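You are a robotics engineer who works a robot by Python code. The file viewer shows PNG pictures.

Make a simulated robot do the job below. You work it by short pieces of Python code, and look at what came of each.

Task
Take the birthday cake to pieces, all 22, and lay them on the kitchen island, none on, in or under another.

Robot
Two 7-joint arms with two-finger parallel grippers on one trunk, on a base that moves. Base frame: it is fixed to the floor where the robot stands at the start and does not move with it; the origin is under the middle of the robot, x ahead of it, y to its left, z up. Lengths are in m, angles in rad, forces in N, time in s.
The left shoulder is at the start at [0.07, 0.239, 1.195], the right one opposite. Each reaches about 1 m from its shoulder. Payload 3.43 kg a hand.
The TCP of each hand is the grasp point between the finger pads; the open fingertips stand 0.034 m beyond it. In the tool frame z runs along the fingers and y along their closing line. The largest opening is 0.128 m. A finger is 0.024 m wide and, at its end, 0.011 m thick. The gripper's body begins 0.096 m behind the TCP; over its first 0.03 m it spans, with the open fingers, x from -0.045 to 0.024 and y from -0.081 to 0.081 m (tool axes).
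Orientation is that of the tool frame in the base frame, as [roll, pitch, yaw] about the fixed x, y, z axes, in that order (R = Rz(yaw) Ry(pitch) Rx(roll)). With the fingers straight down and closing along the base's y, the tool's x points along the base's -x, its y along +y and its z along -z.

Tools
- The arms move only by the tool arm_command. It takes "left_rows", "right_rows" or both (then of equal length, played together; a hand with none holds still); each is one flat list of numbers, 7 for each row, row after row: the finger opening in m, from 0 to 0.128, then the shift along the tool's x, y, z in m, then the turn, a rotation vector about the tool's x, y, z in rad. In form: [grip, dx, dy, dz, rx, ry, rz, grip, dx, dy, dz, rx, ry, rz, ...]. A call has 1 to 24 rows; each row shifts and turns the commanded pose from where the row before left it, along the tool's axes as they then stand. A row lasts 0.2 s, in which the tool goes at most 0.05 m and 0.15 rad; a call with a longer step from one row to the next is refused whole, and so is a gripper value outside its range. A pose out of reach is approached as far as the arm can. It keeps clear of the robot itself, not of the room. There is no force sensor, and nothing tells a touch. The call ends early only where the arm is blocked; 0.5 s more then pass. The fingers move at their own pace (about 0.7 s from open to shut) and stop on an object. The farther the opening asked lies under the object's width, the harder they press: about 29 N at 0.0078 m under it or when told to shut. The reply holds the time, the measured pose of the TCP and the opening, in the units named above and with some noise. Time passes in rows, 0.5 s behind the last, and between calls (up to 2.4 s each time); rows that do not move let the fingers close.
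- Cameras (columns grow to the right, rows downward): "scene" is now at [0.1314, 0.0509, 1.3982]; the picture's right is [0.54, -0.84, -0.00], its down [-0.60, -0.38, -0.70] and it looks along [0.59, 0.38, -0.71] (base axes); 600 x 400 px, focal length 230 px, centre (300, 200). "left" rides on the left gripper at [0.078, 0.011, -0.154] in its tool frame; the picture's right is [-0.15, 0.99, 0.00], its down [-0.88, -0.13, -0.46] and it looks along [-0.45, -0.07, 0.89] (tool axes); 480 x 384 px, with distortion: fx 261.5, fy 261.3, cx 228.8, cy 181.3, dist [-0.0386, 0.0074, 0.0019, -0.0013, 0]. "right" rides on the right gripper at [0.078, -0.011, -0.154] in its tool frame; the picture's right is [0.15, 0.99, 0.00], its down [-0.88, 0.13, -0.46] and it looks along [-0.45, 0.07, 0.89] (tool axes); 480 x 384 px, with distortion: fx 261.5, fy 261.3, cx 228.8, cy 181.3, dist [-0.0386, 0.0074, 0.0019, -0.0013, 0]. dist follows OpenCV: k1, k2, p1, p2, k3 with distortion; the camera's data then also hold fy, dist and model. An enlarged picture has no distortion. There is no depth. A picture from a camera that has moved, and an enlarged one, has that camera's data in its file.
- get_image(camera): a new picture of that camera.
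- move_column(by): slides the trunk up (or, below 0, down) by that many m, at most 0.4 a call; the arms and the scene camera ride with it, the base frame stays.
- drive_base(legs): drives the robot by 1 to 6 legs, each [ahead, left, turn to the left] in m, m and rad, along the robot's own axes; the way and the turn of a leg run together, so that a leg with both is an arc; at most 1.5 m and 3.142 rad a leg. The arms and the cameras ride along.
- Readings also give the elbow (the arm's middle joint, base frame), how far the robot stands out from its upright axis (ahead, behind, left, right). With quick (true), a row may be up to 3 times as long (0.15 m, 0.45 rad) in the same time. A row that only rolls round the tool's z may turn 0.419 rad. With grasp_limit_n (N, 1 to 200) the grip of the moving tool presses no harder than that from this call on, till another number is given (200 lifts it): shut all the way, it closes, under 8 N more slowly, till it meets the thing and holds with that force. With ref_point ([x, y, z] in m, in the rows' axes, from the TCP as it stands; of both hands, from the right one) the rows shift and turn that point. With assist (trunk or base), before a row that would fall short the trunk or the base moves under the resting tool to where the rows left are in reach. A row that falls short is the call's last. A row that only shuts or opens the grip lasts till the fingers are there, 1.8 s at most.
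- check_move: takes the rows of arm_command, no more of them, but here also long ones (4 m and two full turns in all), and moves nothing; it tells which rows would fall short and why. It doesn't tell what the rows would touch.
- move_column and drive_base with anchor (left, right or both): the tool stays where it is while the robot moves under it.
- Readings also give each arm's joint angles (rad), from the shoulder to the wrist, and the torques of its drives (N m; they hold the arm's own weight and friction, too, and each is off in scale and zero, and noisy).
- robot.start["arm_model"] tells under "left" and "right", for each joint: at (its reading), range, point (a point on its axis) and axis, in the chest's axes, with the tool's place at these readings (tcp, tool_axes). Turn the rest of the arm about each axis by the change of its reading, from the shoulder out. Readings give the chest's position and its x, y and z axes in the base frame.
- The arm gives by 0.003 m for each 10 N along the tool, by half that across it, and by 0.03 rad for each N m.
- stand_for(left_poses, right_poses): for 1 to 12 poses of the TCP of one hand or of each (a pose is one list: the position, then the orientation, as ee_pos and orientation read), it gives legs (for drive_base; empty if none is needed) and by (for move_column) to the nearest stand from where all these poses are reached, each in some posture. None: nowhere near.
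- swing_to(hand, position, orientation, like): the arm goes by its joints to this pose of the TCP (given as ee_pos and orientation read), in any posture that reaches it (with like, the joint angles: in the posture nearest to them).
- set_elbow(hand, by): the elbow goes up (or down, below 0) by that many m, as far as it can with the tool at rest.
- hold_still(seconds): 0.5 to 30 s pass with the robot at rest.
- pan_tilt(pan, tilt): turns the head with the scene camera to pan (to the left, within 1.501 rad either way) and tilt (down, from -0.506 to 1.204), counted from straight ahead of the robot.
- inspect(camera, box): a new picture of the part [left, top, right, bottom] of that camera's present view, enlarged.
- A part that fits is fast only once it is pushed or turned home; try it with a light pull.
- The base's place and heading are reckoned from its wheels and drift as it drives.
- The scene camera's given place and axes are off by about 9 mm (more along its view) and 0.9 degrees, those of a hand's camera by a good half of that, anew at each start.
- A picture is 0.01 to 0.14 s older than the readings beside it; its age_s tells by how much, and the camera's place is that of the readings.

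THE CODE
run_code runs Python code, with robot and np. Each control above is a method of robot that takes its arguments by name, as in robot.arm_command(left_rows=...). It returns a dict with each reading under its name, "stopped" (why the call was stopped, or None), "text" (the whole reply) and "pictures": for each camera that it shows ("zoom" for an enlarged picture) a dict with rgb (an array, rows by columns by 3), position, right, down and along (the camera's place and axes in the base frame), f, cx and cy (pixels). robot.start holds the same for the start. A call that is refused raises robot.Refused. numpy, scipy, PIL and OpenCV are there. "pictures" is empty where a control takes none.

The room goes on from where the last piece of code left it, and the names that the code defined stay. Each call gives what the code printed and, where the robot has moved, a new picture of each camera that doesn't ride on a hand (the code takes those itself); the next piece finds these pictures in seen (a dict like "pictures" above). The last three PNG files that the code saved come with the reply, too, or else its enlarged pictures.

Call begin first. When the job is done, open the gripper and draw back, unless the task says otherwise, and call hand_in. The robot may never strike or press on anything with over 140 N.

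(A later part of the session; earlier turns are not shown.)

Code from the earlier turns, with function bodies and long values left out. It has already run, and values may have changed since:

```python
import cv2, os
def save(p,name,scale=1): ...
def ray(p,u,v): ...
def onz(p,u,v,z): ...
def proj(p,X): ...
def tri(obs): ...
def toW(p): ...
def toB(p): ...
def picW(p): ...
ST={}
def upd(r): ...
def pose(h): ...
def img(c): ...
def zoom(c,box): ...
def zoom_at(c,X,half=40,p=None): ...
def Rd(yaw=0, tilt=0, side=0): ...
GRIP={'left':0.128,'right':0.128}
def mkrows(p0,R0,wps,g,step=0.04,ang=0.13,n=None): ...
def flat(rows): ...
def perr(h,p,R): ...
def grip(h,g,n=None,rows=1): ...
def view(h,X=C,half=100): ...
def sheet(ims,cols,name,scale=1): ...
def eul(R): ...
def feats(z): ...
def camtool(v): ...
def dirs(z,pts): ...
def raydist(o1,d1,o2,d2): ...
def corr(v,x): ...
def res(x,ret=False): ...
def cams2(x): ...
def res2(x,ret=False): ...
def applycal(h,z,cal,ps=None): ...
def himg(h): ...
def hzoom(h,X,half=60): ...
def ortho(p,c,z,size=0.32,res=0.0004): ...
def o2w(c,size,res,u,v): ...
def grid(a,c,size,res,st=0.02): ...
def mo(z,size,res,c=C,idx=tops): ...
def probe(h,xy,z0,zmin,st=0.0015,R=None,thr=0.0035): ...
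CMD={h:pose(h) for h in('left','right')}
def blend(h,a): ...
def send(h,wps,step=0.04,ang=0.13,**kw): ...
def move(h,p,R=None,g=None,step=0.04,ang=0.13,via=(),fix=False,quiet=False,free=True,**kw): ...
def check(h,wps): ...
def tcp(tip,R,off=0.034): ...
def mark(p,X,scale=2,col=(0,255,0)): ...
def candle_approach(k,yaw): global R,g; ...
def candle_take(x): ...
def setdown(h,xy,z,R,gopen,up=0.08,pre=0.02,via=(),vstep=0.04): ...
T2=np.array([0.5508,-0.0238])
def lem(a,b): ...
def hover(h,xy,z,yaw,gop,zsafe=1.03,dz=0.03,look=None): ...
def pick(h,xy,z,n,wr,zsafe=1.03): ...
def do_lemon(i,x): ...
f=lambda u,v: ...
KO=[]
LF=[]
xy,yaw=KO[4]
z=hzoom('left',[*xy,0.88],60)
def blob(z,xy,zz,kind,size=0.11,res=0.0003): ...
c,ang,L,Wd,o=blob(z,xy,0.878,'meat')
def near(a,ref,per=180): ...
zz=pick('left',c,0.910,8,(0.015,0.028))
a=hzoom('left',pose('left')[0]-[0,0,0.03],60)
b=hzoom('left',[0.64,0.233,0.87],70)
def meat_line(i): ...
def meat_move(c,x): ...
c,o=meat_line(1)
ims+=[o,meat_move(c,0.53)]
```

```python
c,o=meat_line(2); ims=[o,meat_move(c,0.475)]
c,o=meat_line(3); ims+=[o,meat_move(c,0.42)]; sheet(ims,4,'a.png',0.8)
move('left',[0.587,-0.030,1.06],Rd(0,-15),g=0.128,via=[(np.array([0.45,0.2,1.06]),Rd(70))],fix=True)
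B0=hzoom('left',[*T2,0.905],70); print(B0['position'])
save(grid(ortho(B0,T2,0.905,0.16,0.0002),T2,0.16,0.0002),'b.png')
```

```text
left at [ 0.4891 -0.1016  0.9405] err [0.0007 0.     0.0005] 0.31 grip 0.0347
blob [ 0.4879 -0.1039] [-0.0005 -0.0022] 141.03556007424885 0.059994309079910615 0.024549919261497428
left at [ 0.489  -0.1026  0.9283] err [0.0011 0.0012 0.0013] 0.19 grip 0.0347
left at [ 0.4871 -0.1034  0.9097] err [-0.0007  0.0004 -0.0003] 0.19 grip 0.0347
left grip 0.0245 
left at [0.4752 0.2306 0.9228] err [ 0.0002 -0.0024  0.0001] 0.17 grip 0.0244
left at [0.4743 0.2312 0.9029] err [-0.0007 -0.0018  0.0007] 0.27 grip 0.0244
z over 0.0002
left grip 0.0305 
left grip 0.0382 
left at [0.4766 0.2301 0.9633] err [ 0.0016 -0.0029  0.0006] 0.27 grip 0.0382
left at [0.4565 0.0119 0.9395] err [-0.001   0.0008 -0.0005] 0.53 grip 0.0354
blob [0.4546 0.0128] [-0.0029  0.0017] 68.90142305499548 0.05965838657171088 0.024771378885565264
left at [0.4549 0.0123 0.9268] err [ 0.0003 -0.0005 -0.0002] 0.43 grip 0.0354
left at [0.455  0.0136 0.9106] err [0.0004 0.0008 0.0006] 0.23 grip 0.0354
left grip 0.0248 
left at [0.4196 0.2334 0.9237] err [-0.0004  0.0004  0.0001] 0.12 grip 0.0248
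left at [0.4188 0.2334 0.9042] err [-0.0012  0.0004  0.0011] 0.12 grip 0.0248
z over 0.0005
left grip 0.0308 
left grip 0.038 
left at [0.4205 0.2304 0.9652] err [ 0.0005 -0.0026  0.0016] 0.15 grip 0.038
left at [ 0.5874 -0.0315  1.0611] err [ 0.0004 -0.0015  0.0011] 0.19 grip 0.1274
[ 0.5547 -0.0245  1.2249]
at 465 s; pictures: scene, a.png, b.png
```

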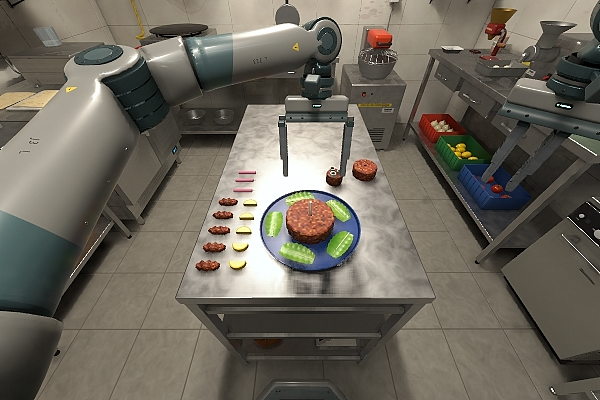

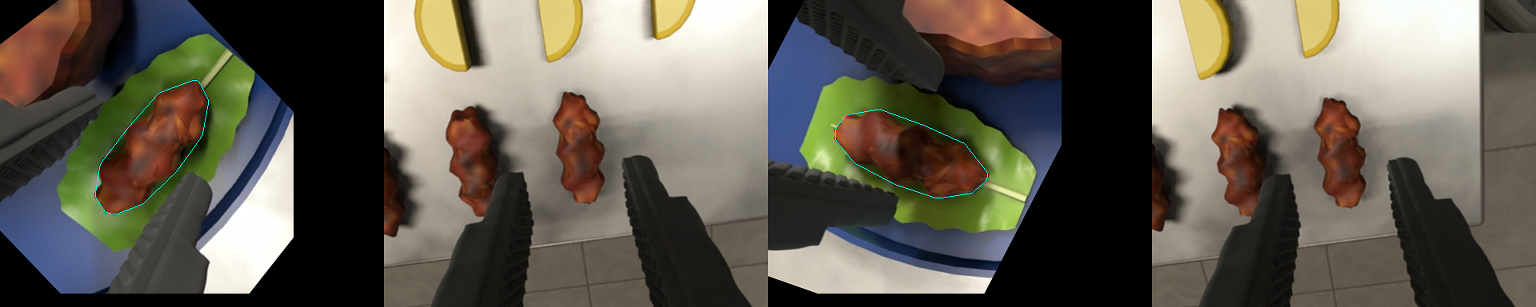

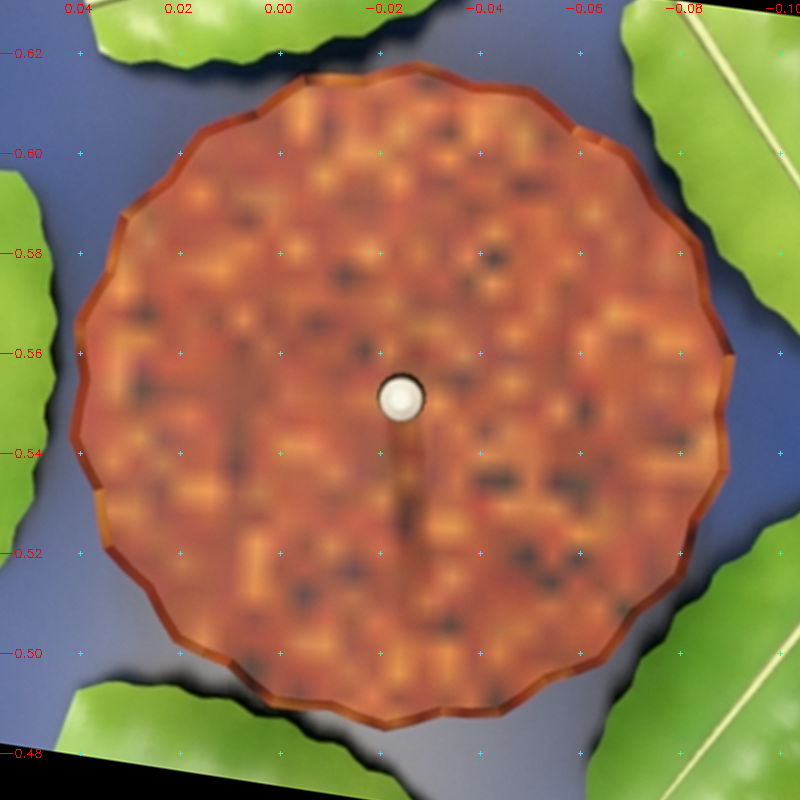

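```python
TB=np.array([0.5513,-0.0241]); YB=7.2; RB=Rd(YB); fb=np.array([np.cos(np.radians(YB)),np.sin(np.radians(YB))]); lb=np.array([-fb[1],fb[0]])
print(check('left',[([*(TB-0.05*fb),1.03],RB),([*(TB-0.05*fb),0.913],RB),([*(TB-0.033*fb),0.913],RB),([*(TB-0.033*fb),1.05],RB),([0.752,0.021,1.05],RB),([0.752,0.021,0.908],RB)]))
move('left',[*(TB-0.05*fb),0.955],RB,via=[(np.array([*(TB-0.05*fb),1.03]),RB)],g=0.128,step=0.025,fix=True)
move('left',[*(TB-0.05*fb),0.9135],RB,step=0.012,fix=True)
z=himg('left'); save(grid(ortho(z,TB,0.906,0.2,0.00025),TB,0.2,0.00025),'a.png')
save(zoom_at('scene',[*TB,0.9],35),'b.png',1.5)
```

```text
every row is in reach
left at [ 0.502  -0.0295  0.9556] err [0.0003 0.0009 0.0006] 0.36 grip 0.1274
left at [ 0.5028 -0.0305  0.9134] err [ 0.0011 -0.0001 -0.0001] 0.28 grip 0.1274
at 471 s; pictures: scene, a.png, b.png
```

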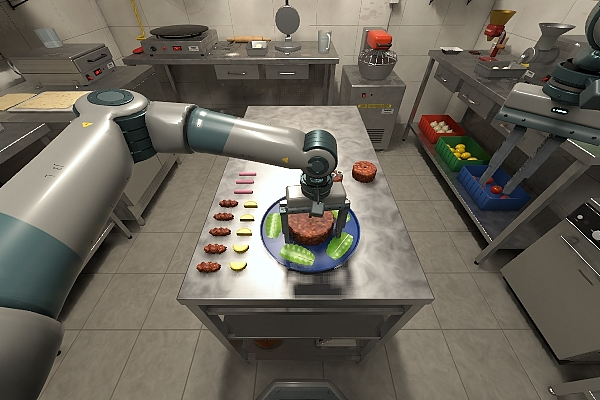

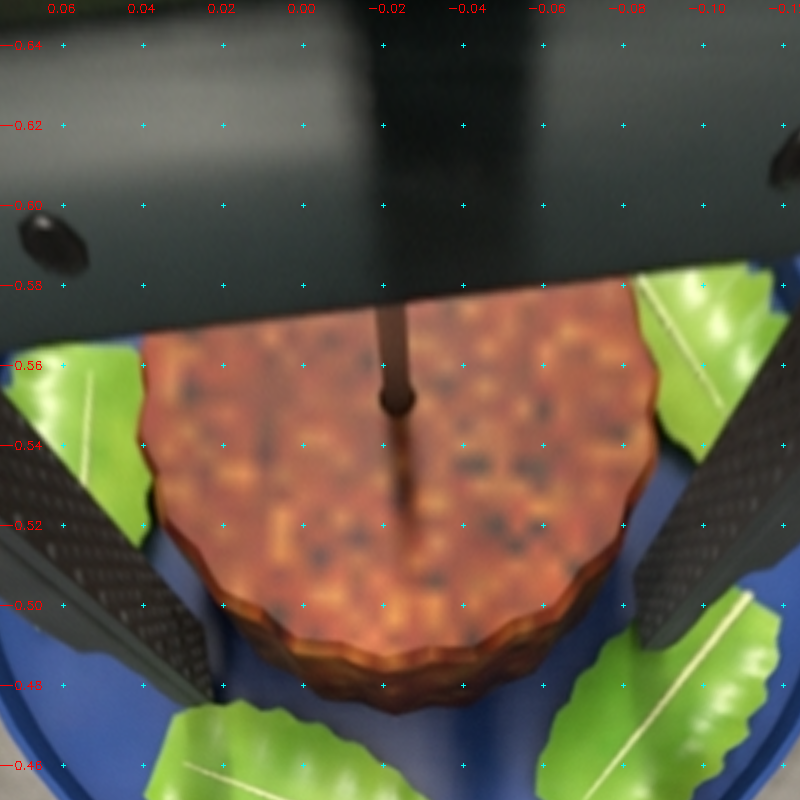

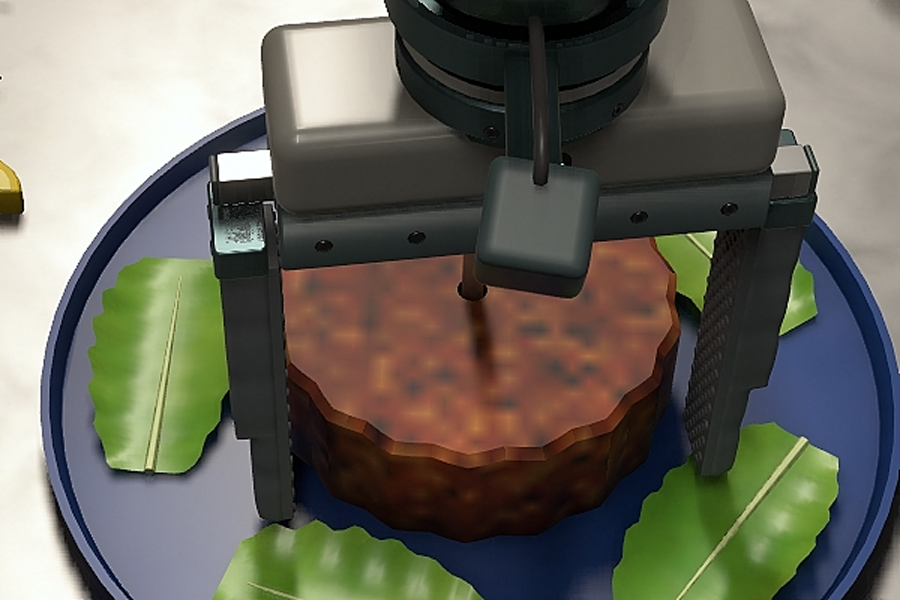

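```python
TB=np.array([0.5513,-0.0238])
move('left',[*(TB-0.040*fb),0.9135],RB,step=0.005,fix=True)
move('left',[*(TB-0.0335*fb),0.9135],RB,step=0.003,free=False); upd(robot.hold_still(seconds=0.5)); print(pose('left')[0],(TB-pose('left')[0][:2])@fb,ST['left_joint torques'])
a=zoom_at('scene',[*TB,0.9],40)
grip('left',0.0,n=29); print(pose('left')[0],ST['left_joint torques'])
b=zoom_at('scene',[*TB,0.9],40)
z=himg('left'); save(grid(ortho(z,TB,0.906,0.2,0.00025),TB,0.2,0.00025),'b.png')
pg=CMD['left'][0].copy()
move('left',pg+[0,0,0.008],RB,step=0.003,free=False); upd(robot.hold_still(seconds=0.5)); print(pose('left'),ST['left_joint torques'])
c=zoom_at('scene',[*TB,0.9],40)
sheet([a,b,c],2,'a.png',1.2)
z=himg('left'); save(grid(ortho(z,TB,0.914,0.2,0.00025),TB,0.2,0.00025),'c.png')
```

```text
left at [ 0.5122 -0.0288  0.9131] err [ 0.0005  0.     -0.0004] 0.31 grip 0.1274
left at [ 0.5183 -0.0272  0.9138] err [0.0002 0.0008 0.0003] 0.31 grip 0.1274
[ 0.5182 -0.0273  0.9138] 0.033309071966082605 [26.16, 0.36, 7.78, -2.1, -0.04, -0.18, -0.11]
left grip 0.1264 
[ 0.518  -0.0271  0.9138] [26.77, 0.55, 8.03, -2.37, 0.14, 0.12, -0.04]
left at [ 0.5167 -0.0282  0.9215] err [-0.0014 -0.0002  0.    ] 0.44 grip 0.1264
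(array([ 0.5167, -0.0281,  0.9217]), array([[-0.9918, -0.1273, -0.0069],
       [-0.1272,  0.9919, -0.0015],
       [ 0.007 , -0.0006, -1.    ]])) [29.58, 0.8, 10.39, -2.81, -0.12, -0.13, -0.07]
at 477 s; pictures: scene, b.png, a.png, c.png
```

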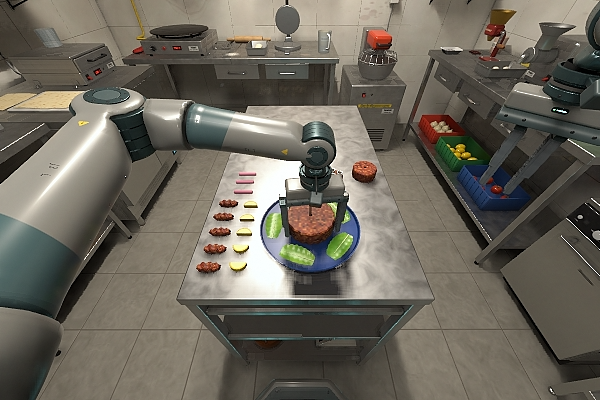

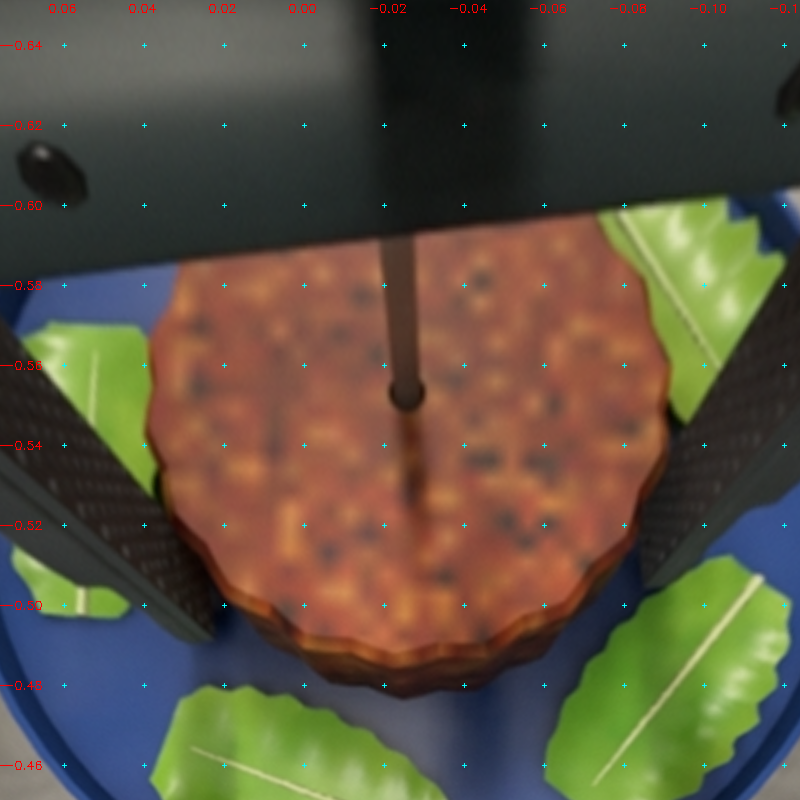

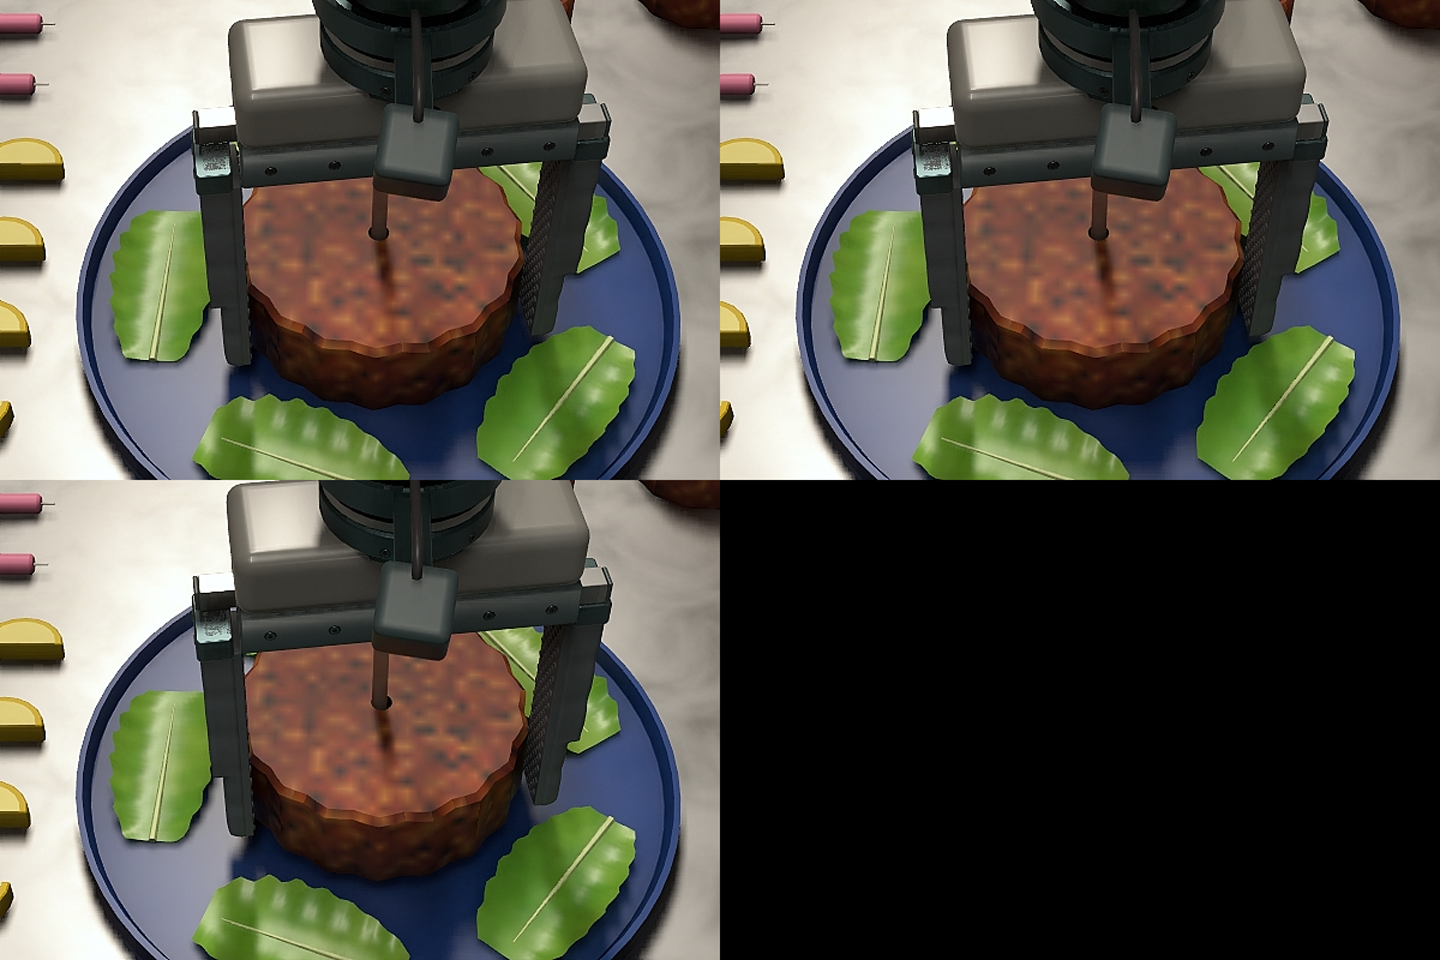

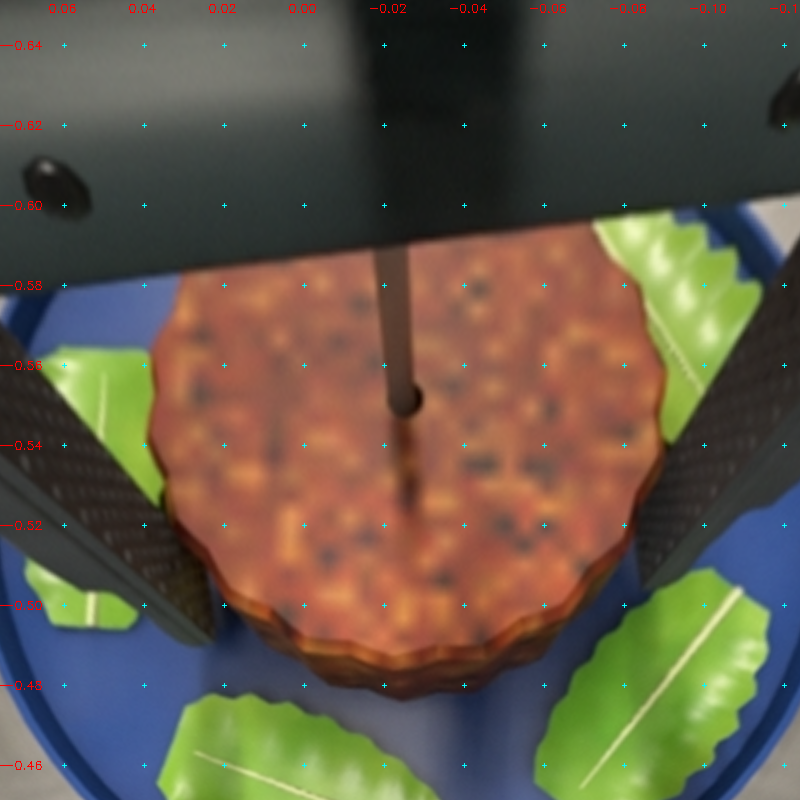

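```python
pg=pg+[0.0005,0.0008,0]
move('left',pg+[0,0,0.045],RB,step=0.005,free=False); print(ST['left_joint torques'])
c=zoom_at('scene',[*TB,0.92],50); save(c,'a.png',1.5)
save(himg('left'),'b.png',1.5)
```

```text
left at [ 0.519  -0.0299  0.9582] err [ 0.0004 -0.0027 -0.0003] 0.42 grip 0.1264
[30.37, 1.16, 10.92, -3.53, -0.25, -0.07, -0.08]
at 479 s; pictures: scene, a.png, b.png
```

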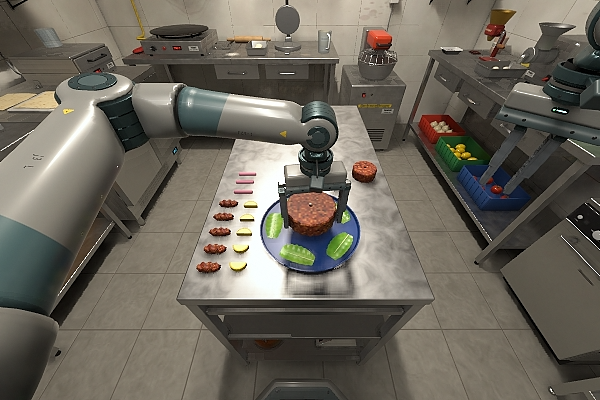

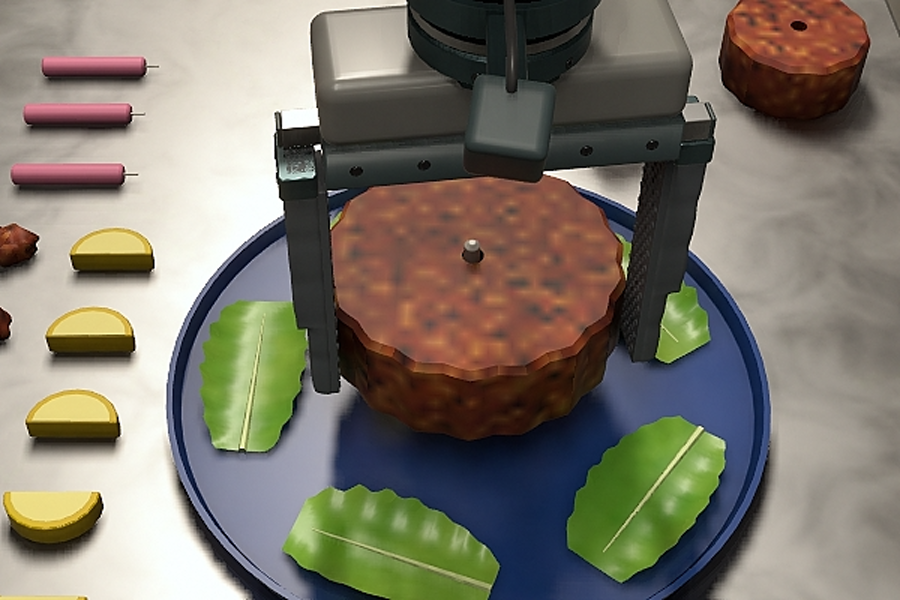

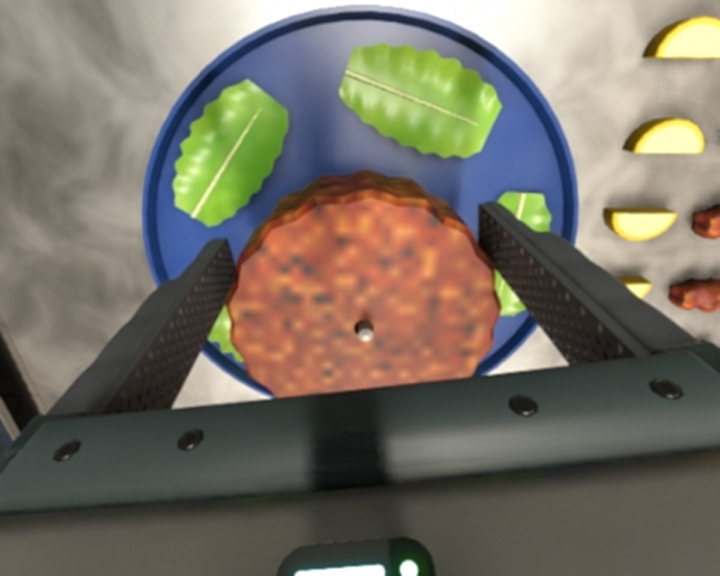

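```python
move('left',pg+[0,0,0.105],RB,step=0.006,free=False); print(ST['left_joint torques'])
move('left',pg+[0,0,0.135],RB,step=0.012,free=False)
c=zoom_at('scene',[*TB,0.94],55); save(c,'a.png',1.5)
save(himg('left'),'b.png',1.5)
```

```text
left at [ 0.5181 -0.0268  1.0191] err [-0.0004  0.0004  0.0006] 0.44 grip 0.1264
[30.65, 1.03, 10.94, -4.09, -0.06, -0.03, -0.08]
left at [ 0.518  -0.0273  1.0478] err [-0.0006 -0.0001 -0.0007] 0.35 grip 0.1264
at 482 s; pictures: scene, a.png, b.png
```

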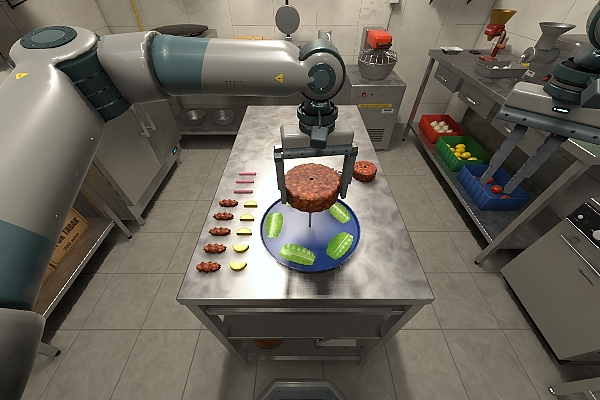

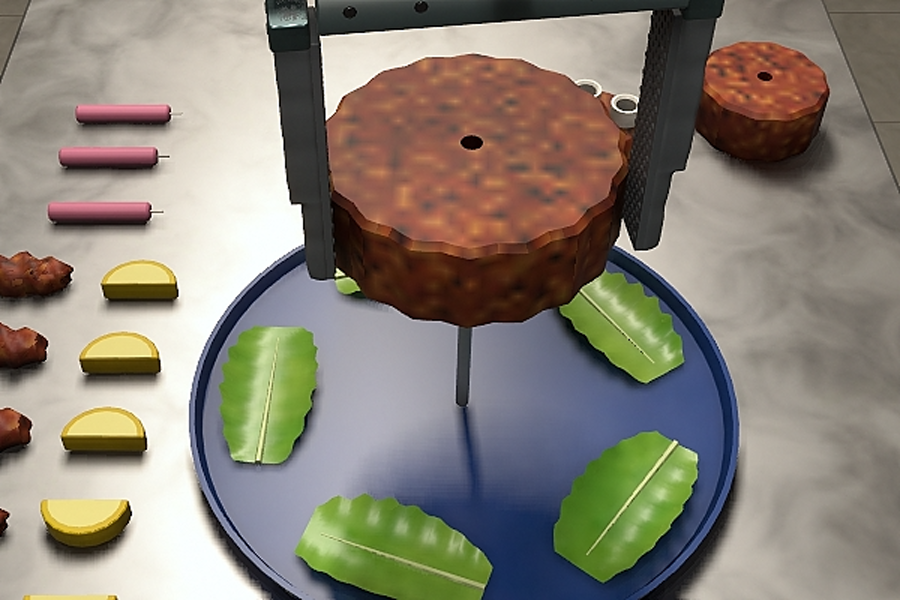

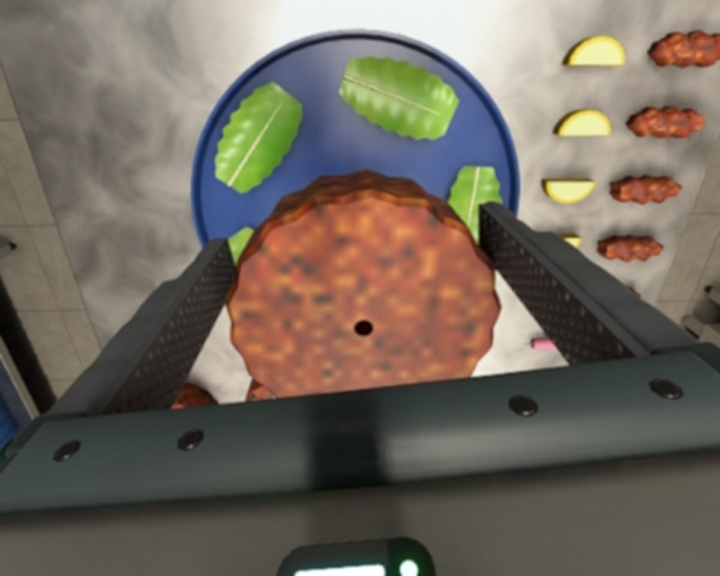

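```python
PB=np.array([0.757,0.025])
move('left',[*PB,1.048],RB,step=0.02,free=False)
move('left',[*PB,0.925],RB,step=0.015,free=False)
zc=0.914
while zc>0.901:
    move('left',[*PB,zc],RB,step=0.004,free=False,quiet=True); upd(robot.arm_command(left_rows=[GRIP['left'],0,0,0,0,0,0]))
    z=pose('left')[0][2]; print(round(zc,4),round(z,4),ST['left_joint torques'][:4])
    if z-zc>0.002 and zc<0.9105: break
    zc-=0.002
save(zoom_at('scene',[0.785,0.025,0.89],35),'a.png',1.5); save(himg('left'),'b.png',1.5)
```

```text
left at [0.7568 0.0235 1.0485] err [-0.0002 -0.0015  0.0005] 0.22 grip 0.1262
left at [0.7571 0.0246 0.9256] err [ 0.0001 -0.0004  0.0006] 0.07 grip 0.1262
0.914 0.9149 [37.9, 0.57, 7.47, -2.5]
0.912 0.9119 [37.68, -0.36, 8.11, -2.88]
0.91 0.9106 [37.65, 0.03, 7.67, -2.93]
0.908 0.9091 [37.44, 0.47, 7.53, -2.42]
0.906 0.9089 [33.8, 0.36, 6.69, -2.15]
at 492 s; pictures: scene, a.png, b.png
```

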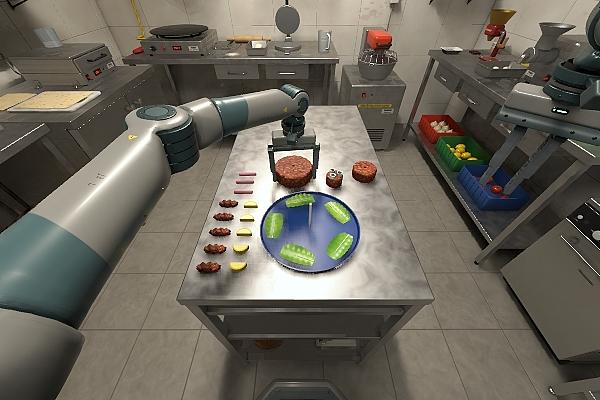

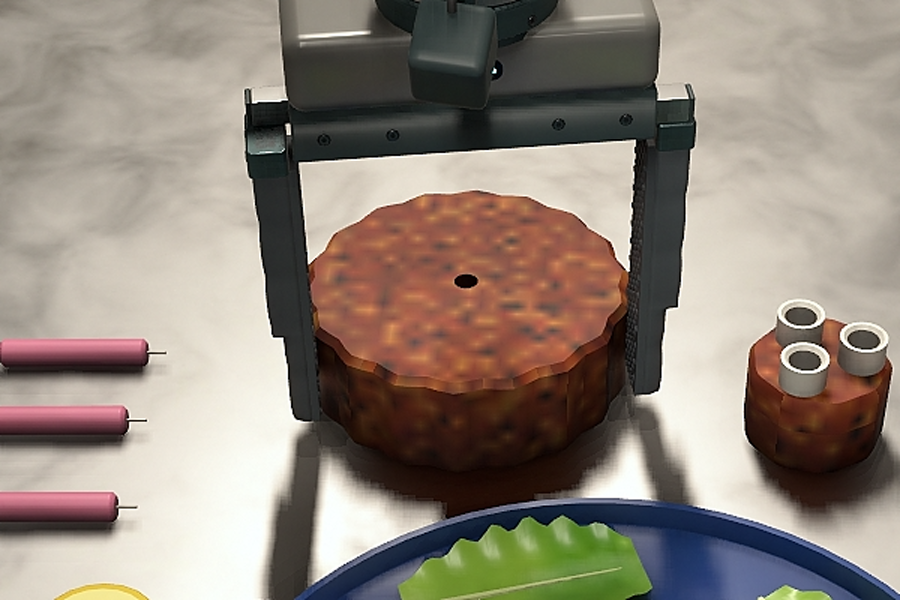

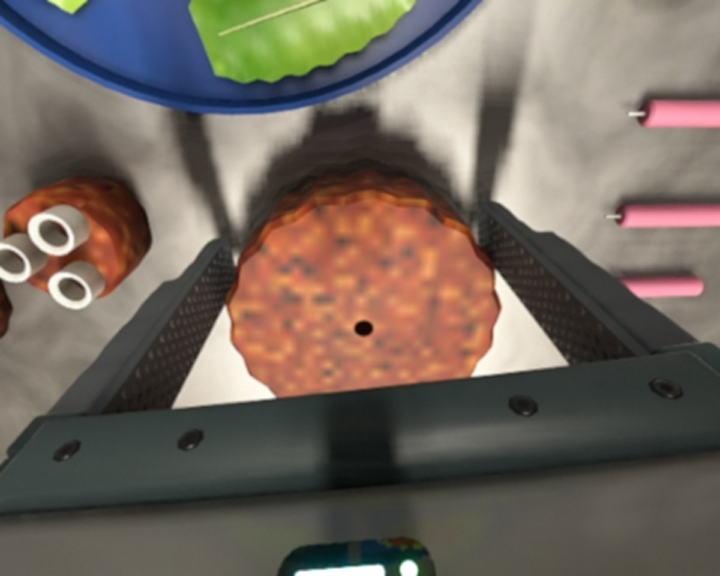

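```python
move('left',[*PB,0.908],RB,free=False,quiet=True)
grip('left',0.128,rows=2)
move('left',[*(PB-0.018*fb),0.911],RB,step=0.006,free=False)
move('left',[*(PB-0.018*fb),1.06],RB,step=0.025)
move('left',[0.48,0.40,1.15],Rd(40))
move('right',[0.587,-0.018,1.13],Rd(0,-15),g=0.128,fix=True)
K1=hzoom('right',[*T2,0.87],105)
save(grid(ortho(K1,T2,0.870,0.3,0.0003),T2,0.3,0.0003),'b.png')
```

```text
left grip 0.1279 
left at [0.7394 0.0229 0.911 ] err [0.0002 0.0001 0.    ] 0.34 grip 0.1279
left at [0.7418 0.0226 1.0601] err [ 0.0026 -0.0001  0.0001] 0.39 grip 0.1279
left at [0.48   0.3993 1.1496] err [-0.     -0.0007 -0.0004] 0.15 grip 0.1279
right at [ 0.587  -0.0195  1.1296] err [-0.     -0.0015 -0.0004] 0.39 grip 0.1281
at 505 s; pictures: scene, b.png
```

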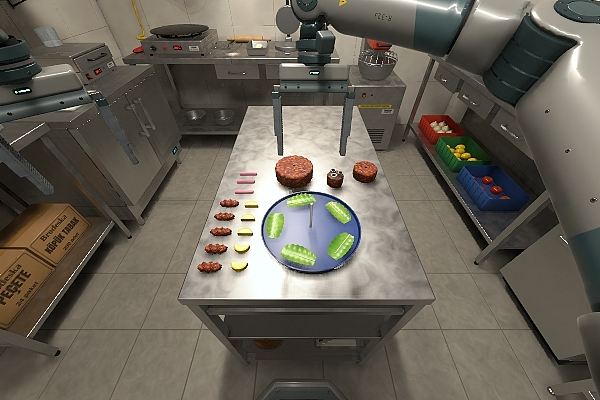

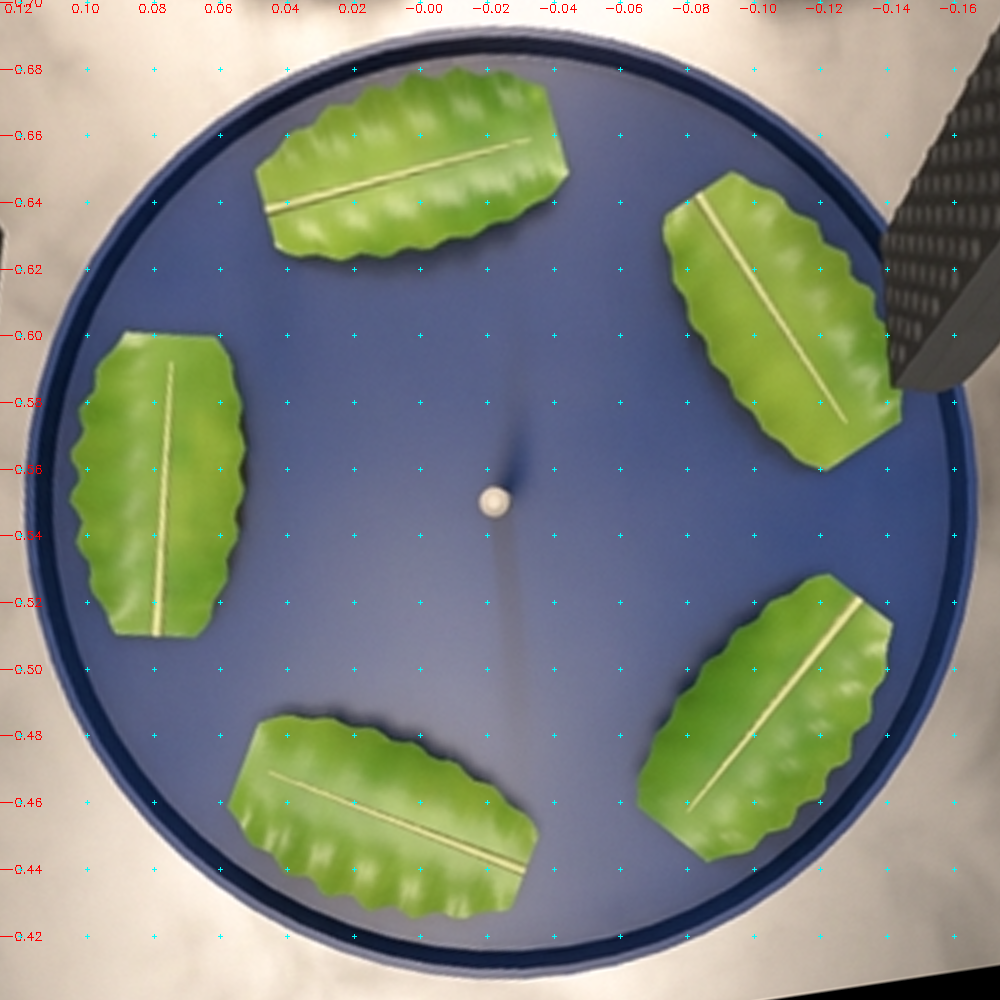

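```python
LV=[]
for c,ang,L in LF:
    c2,a2,L2,W2,o=blob(K1,c,0.871,'leaf',size=0.12); LV.append((c2,near(a2+90,-50))); print(c2,a2,L2,W2,LV[-1][1])
def leaf_line(i):
    xy,yaw=LV[i]
    hover('right',xy,0.899,yaw,0.104,dz=0.035)
    z=hzoom('right',[*xy,0.87],80)
    c,ang,L,Wd,o=blob(z,xy,0.871,'leaf',size=0.13); print('blob',c,c-xy,ang,L,Wd)
    return c,near(ang+90,yaw),o
c,yaw,o=leaf_line(0); save(o,'a.png',2)
```

```text
[0.6507 0.0023] 105.69987058161567 0.09123841357801651 0.05340134871606499 15.699870581615642
[ 0.6046 -0.1089] -146.97408992453734 0.09129338657485447 0.052871896633974014 -56.97408992453734
[ 0.4847 -0.1038] 142.0066977327346 0.0909001458687285 0.052585198696542254 -127.99330226726539
[0.4549 0.0121] 69.5291516831237 0.09096394803270635 0.053081295305471204 -20.4708483168763
[0.5561 0.078 ] 177.46771524448255 0.09097544205250029 0.052992175466599706 -92.53228475551748
right at [0.6502 0.0021 0.9345] err [-0.0005 -0.0002  0.0005] 0.2 grip 0.1038
blob [0.6526 0.0033] [0.0019 0.001 ] 105.76621515874693 0.0895244234576362 0.05338467957808685
at 510 s; pictures: scene, a.png
```

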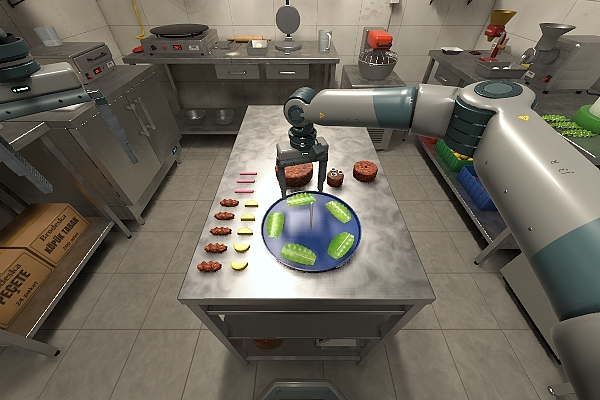

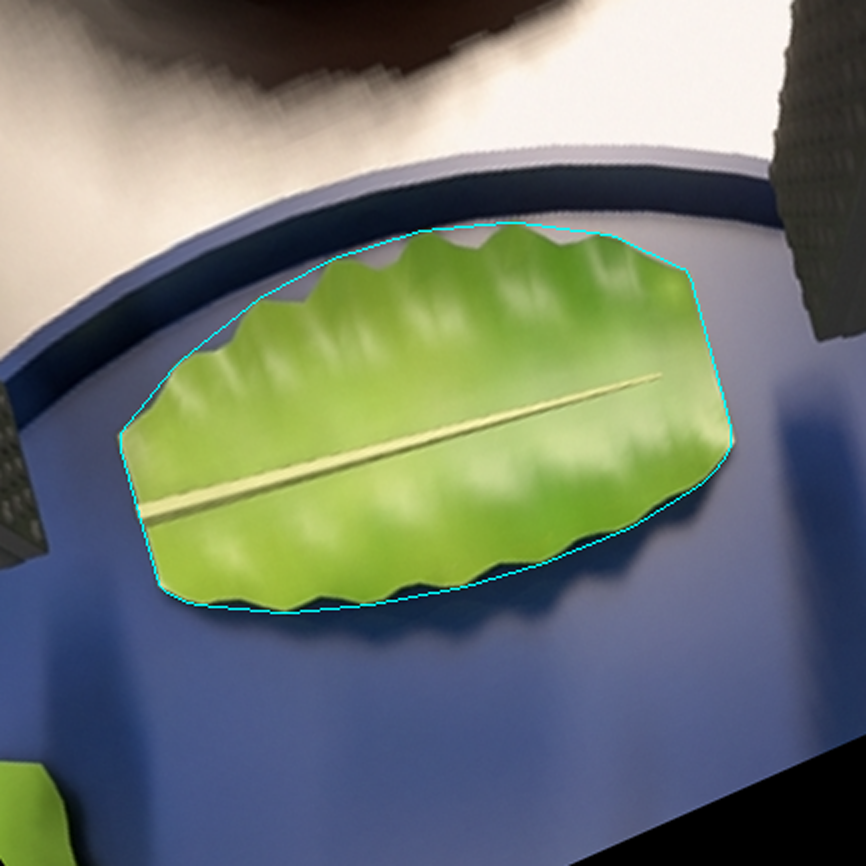

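```python
def leaf_target(i,c,yaw):
    c0=LV[i][0]; ax=Rd(yaw)[:2,1]; u=(c0-T2)/np.linalg.norm(c0-T2)
    return c0+ax*((c-c0)@ax)*0.7-0.0025*u
def down_to(h,xy,z,R,zmin):
    zc=z; prev=None
    while True:
        move(h,[*xy,zc],R,step=0.005,free=False,quiet=True); upd(robot.arm_command(**{h+'_rows':[GRIP[h],0,0,0,0,0,0]}))
        zm=pose(h)[0][2]; print(' cmd',round(zc,4),'is',round(zm,4),ST[h+'_joint torques'][:4])
        if zm<=z+0.0003 or zc<=zmin: return zm
        zc-=0.001
t=leaf_target(0,c,yaw); R=Rd(yaw)
move('right',[*t,0.915],R,step=0.012,fix=True)
zz=down_to('right',t,0.8995,R,0.897)
a=zoom_at('scene',[*t,0.875],25)
w=grip('right',0.0,n=8)
b=zoom_at('scene',[*t,0.875],25)
move('right',[*t,0.92],R,step=0.007,free=False)
c_=zoom_at('scene',[*t,0.875],25); d=hzoom('right',[*t,0.89],80)
sheet([a,b,c_,d],2,'a.png',1.2)
```

```text
right at [0.6479 0.0016 0.9153] err [-0.0003 -0.0004  0.0003] 0.22 grip 0.1038
 cmd 0.8995 is 0.8991 [24.56, 0.95, 8.52, -1.54]
right grip 0.0916 
right at [0.6484 0.0028 0.9198] err [ 0.0002  0.0009 -0.0002] 0.27 grip 0.0916
at 516 s; pictures: scene, a.png
```

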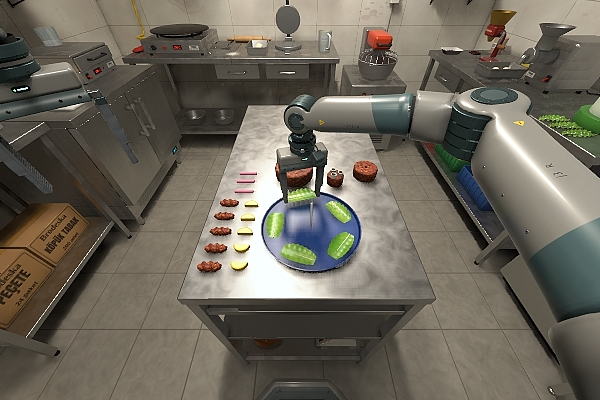

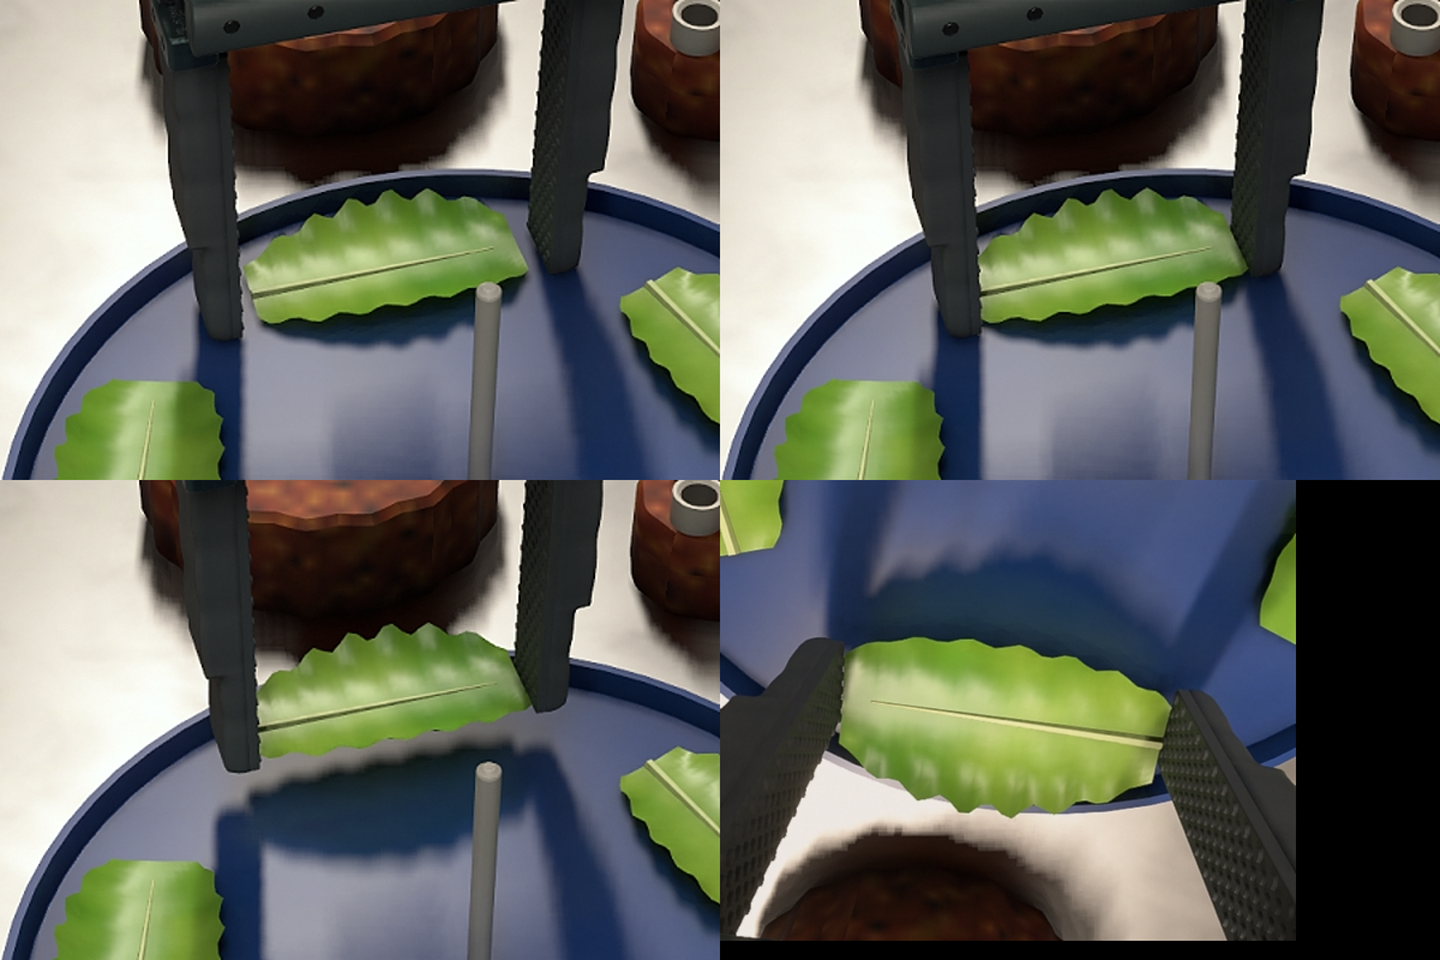

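```python
def leaf_place(xy):
    p=CMD['right'][0]; R=CMD['right'][1]
    move('right',[p[0],p[1],1.03],R,step=0.025,quiet=True); assert ST['right_grip_width']>0.085
    move('right',[*xy,1.03],Rd(0),step=0.03,ang=0.11,quiet=True)
    move('right',[*xy,0.912],Rd(0),step=0.025,fix=True); assert ST['right_grip_width']>0.085
    down_to('right',xy,0.8952,Rd(0),0.8932)
    grip('right',0.100)
    move('right',[*xy,0.92],Rd(0),step=0.01,quiet=True,free=False); move('right',[*xy,0.98],Rd(0),step=0.03,quiet=True)
    return hzoom('right',[*xy,0.865],100)
b=leaf_place((0.695,-0.228))
c,yaw,o=leaf_line(1); sheet([b,o],2,'a.png',1.4)
```

```text
right at [ 0.6977 -0.2289  0.9116] err [ 0.0027 -0.0009 -0.0004] 0.15 grip 0.0916
 cmd 0.8952 is 0.8952 [24.1, 1.34, 8.1, -1.13]
right grip 0.0997 
right at [ 0.6042 -0.1092  0.934 ] err [-0.0003 -0.0002  0.    ] 0.36 grip 0.1036
blob [ 0.6078 -0.1107] [ 0.0033 -0.0018] -146.27208080931865 0.08936927301531541 0.052666298567017114
at 534 s; pictures: scene, a.png
```

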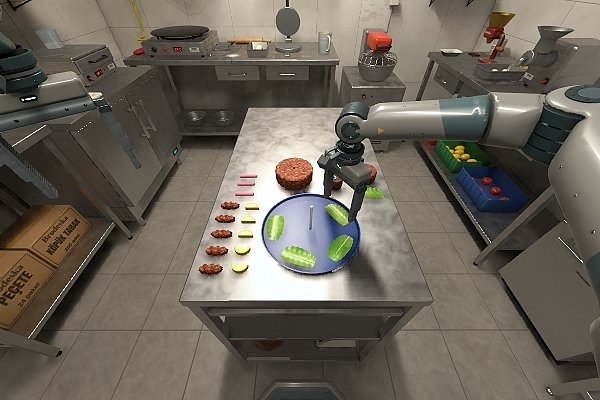

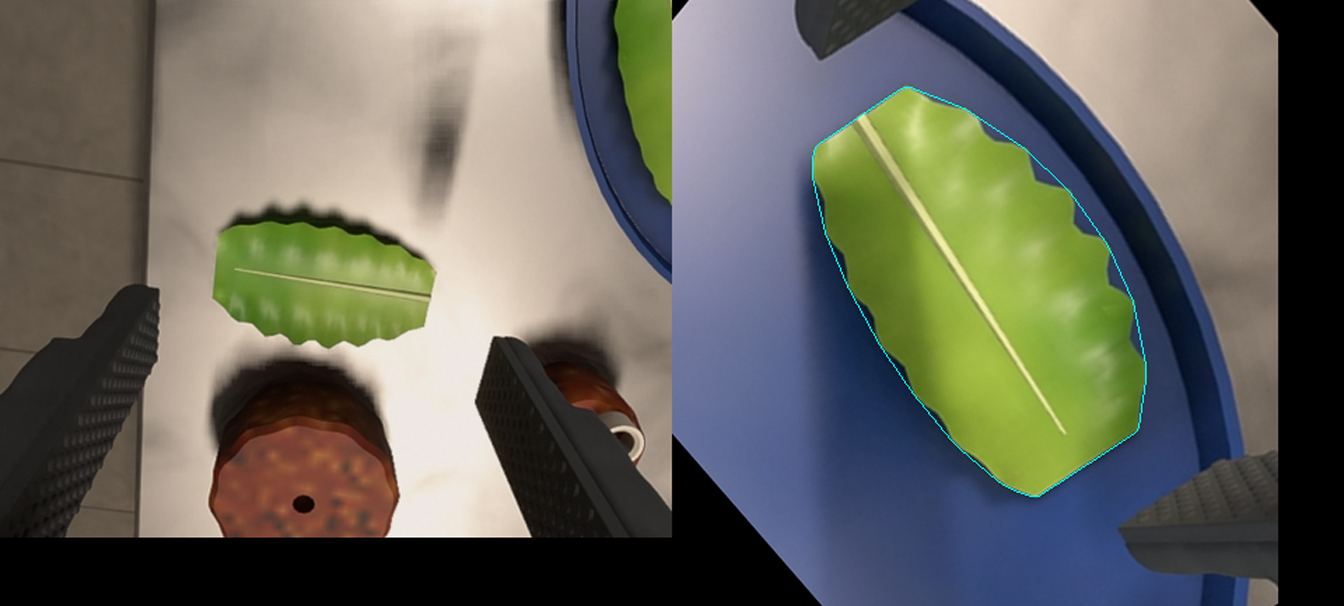

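```python
def leaf_pick(i,c,yaw):
    assert np.linalg.norm(c-LV[i][0])<0.007
    t=leaf_target(i,c,yaw); R=Rd(yaw)
    move('right',[*t,0.915],R,step=0.012,fix=True)
    down_to('right',t,0.8993,R,0.897)
    w=grip('right',0.0,n=8); assert 0.087<w<0.095
    move('right',[*t,0.92],R,step=0.007,free=False,quiet=True)
    return hzoom('right',[*t,0.89],80)
a=leaf_pick(1,c,yaw); b=leaf_place((0.62,-0.236))
c,yaw,o=leaf_line(2); sheet([a,b,o],3,'a.png')
```

```text
right at [ 0.6031 -0.1052  0.9154] err [-0.0011  0.0009  0.0004] 0.16 grip 0.1036
 cmd 0.8993 is 0.9 [23.33, 1.1, 8.52, -0.96]
 cmd 0.8983 is 0.9001 [23.05, 1.05, 8.82, -1.17]
 cmd 0.8973 is 0.8986 [20.95, 0.92, 7.58, -1.49]
right grip 0.0917 
right at [ 0.6205 -0.2362  0.9125] err [ 0.0005 -0.0002  0.0005] 0.07 grip 0.0916
 cmd 0.8952 is 0.8957 [21.26, 1.23, 8.82, -0.64]
 cmd 0.8942 is 0.8949 [21.5, 1.1, 8.55, -1.09]
right grip 0.0993 
right at [ 0.4854 -0.1036  0.9339] err [ 0.0007  0.0003 -0.0001] 0.24 grip 0.1035
blob [ 0.4843 -0.1061] [-0.0004 -0.0022] 142.06307066700538 0.08918707642075 0.05263056217603432
at 561 s; pictures: scene, a.png
```

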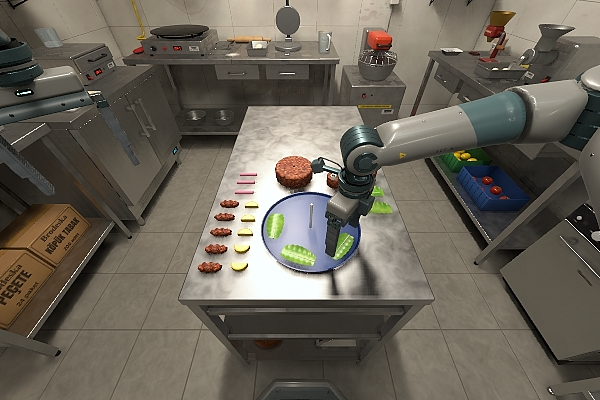

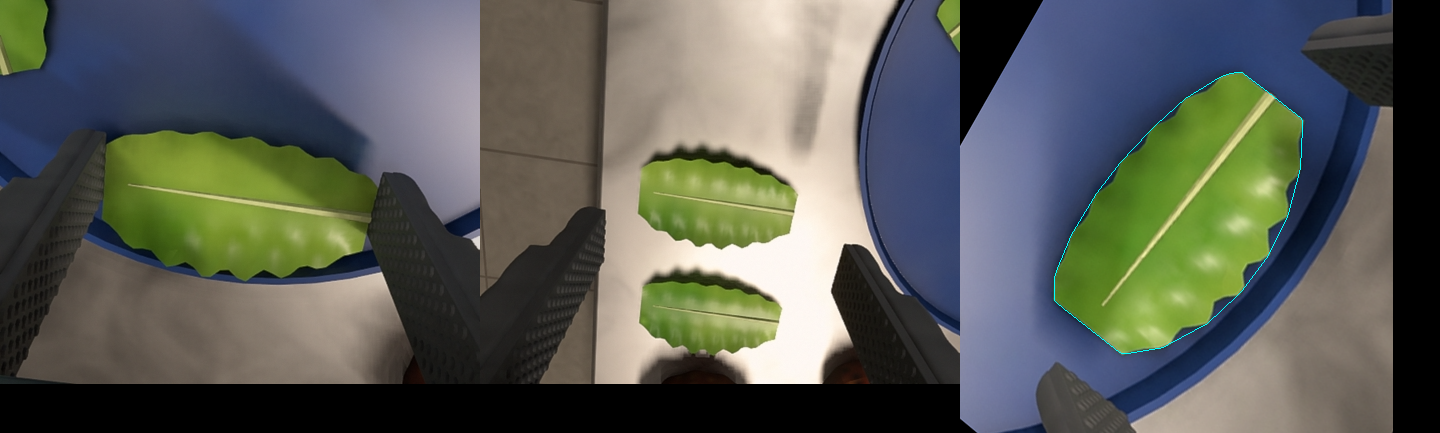

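```python
a=leaf_pick(2,c,yaw); b=leaf_place((0.546,-0.237))
c,yaw,o=leaf_line(3); a2=leaf_pick(3,c,yaw); b2=leaf_place((0.472,-0.234))
c,yaw,o2=leaf_line(4); sheet([a,b,o,a2,b2,o2],3,'a.png')
```

```text
right at [ 0.4865 -0.1022  0.9141] err [-0.0003  0.0002 -0.0009] 0.51 grip 0.1035
 cmd 0.8993 is 0.9004 [19.56, 0.83, 7.72, -0.77]
 cmd 0.8983 is 0.9002 [19.04, -0.2, 6.88, -1.3]
 cmd 0.8973 is 0.9002 [18.05, 0.18, 5.86, -1.52]
 cmd 0.8963 is 0.9001 [16.85, 1.06, 4.92, -1.77]
right grip 0.0916 
right at [ 0.5463 -0.2378  0.9116] err [ 0.0003 -0.0008 -0.0004] 0.21 grip 0.0916
 cmd 0.8952 is 0.8932 [18.51, 1.34, 8.54, -0.38]
right grip 0.1005 
right at [0.4554 0.012  0.9351] err [ 0.0005 -0.0001  0.0011] 0.3 grip 0.1036
blob [0.4554 0.0119] [ 0.0004 -0.0002] 68.19815189073333 0.0896352907066694 0.05186477917222319
right at [0.4575 0.012  0.9153] err [0.0003 0.0008 0.0003] 0.13 grip 0.1036
 cmd 0.8993 is 0.8993 [20.2, 1.12, 7.96, -0.58]
right grip 0.0912 
right at [ 0.4718 -0.2337  0.912 ] err [-0.0002  0.0003  0.    ] 0.24 grip 0.0912
 cmd 0.8952 is 0.8955 [16.74, 0.38, 8.0, -0.34]
 cmd 0.8942 is 0.8946 [16.58, 1.25, 7.29, -0.21]
right grip 0.0998 
right at [0.5555 0.0773 0.9344] err [-0.0005 -0.0007  0.0004] 0.25 grip 0.1037
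blob [0.5555 0.0777] [-0.0006 -0.0003] 175.8332042309185 0.08962948447377822 0.05192733371720909
at 612 s; pictures: scene, a.png
```

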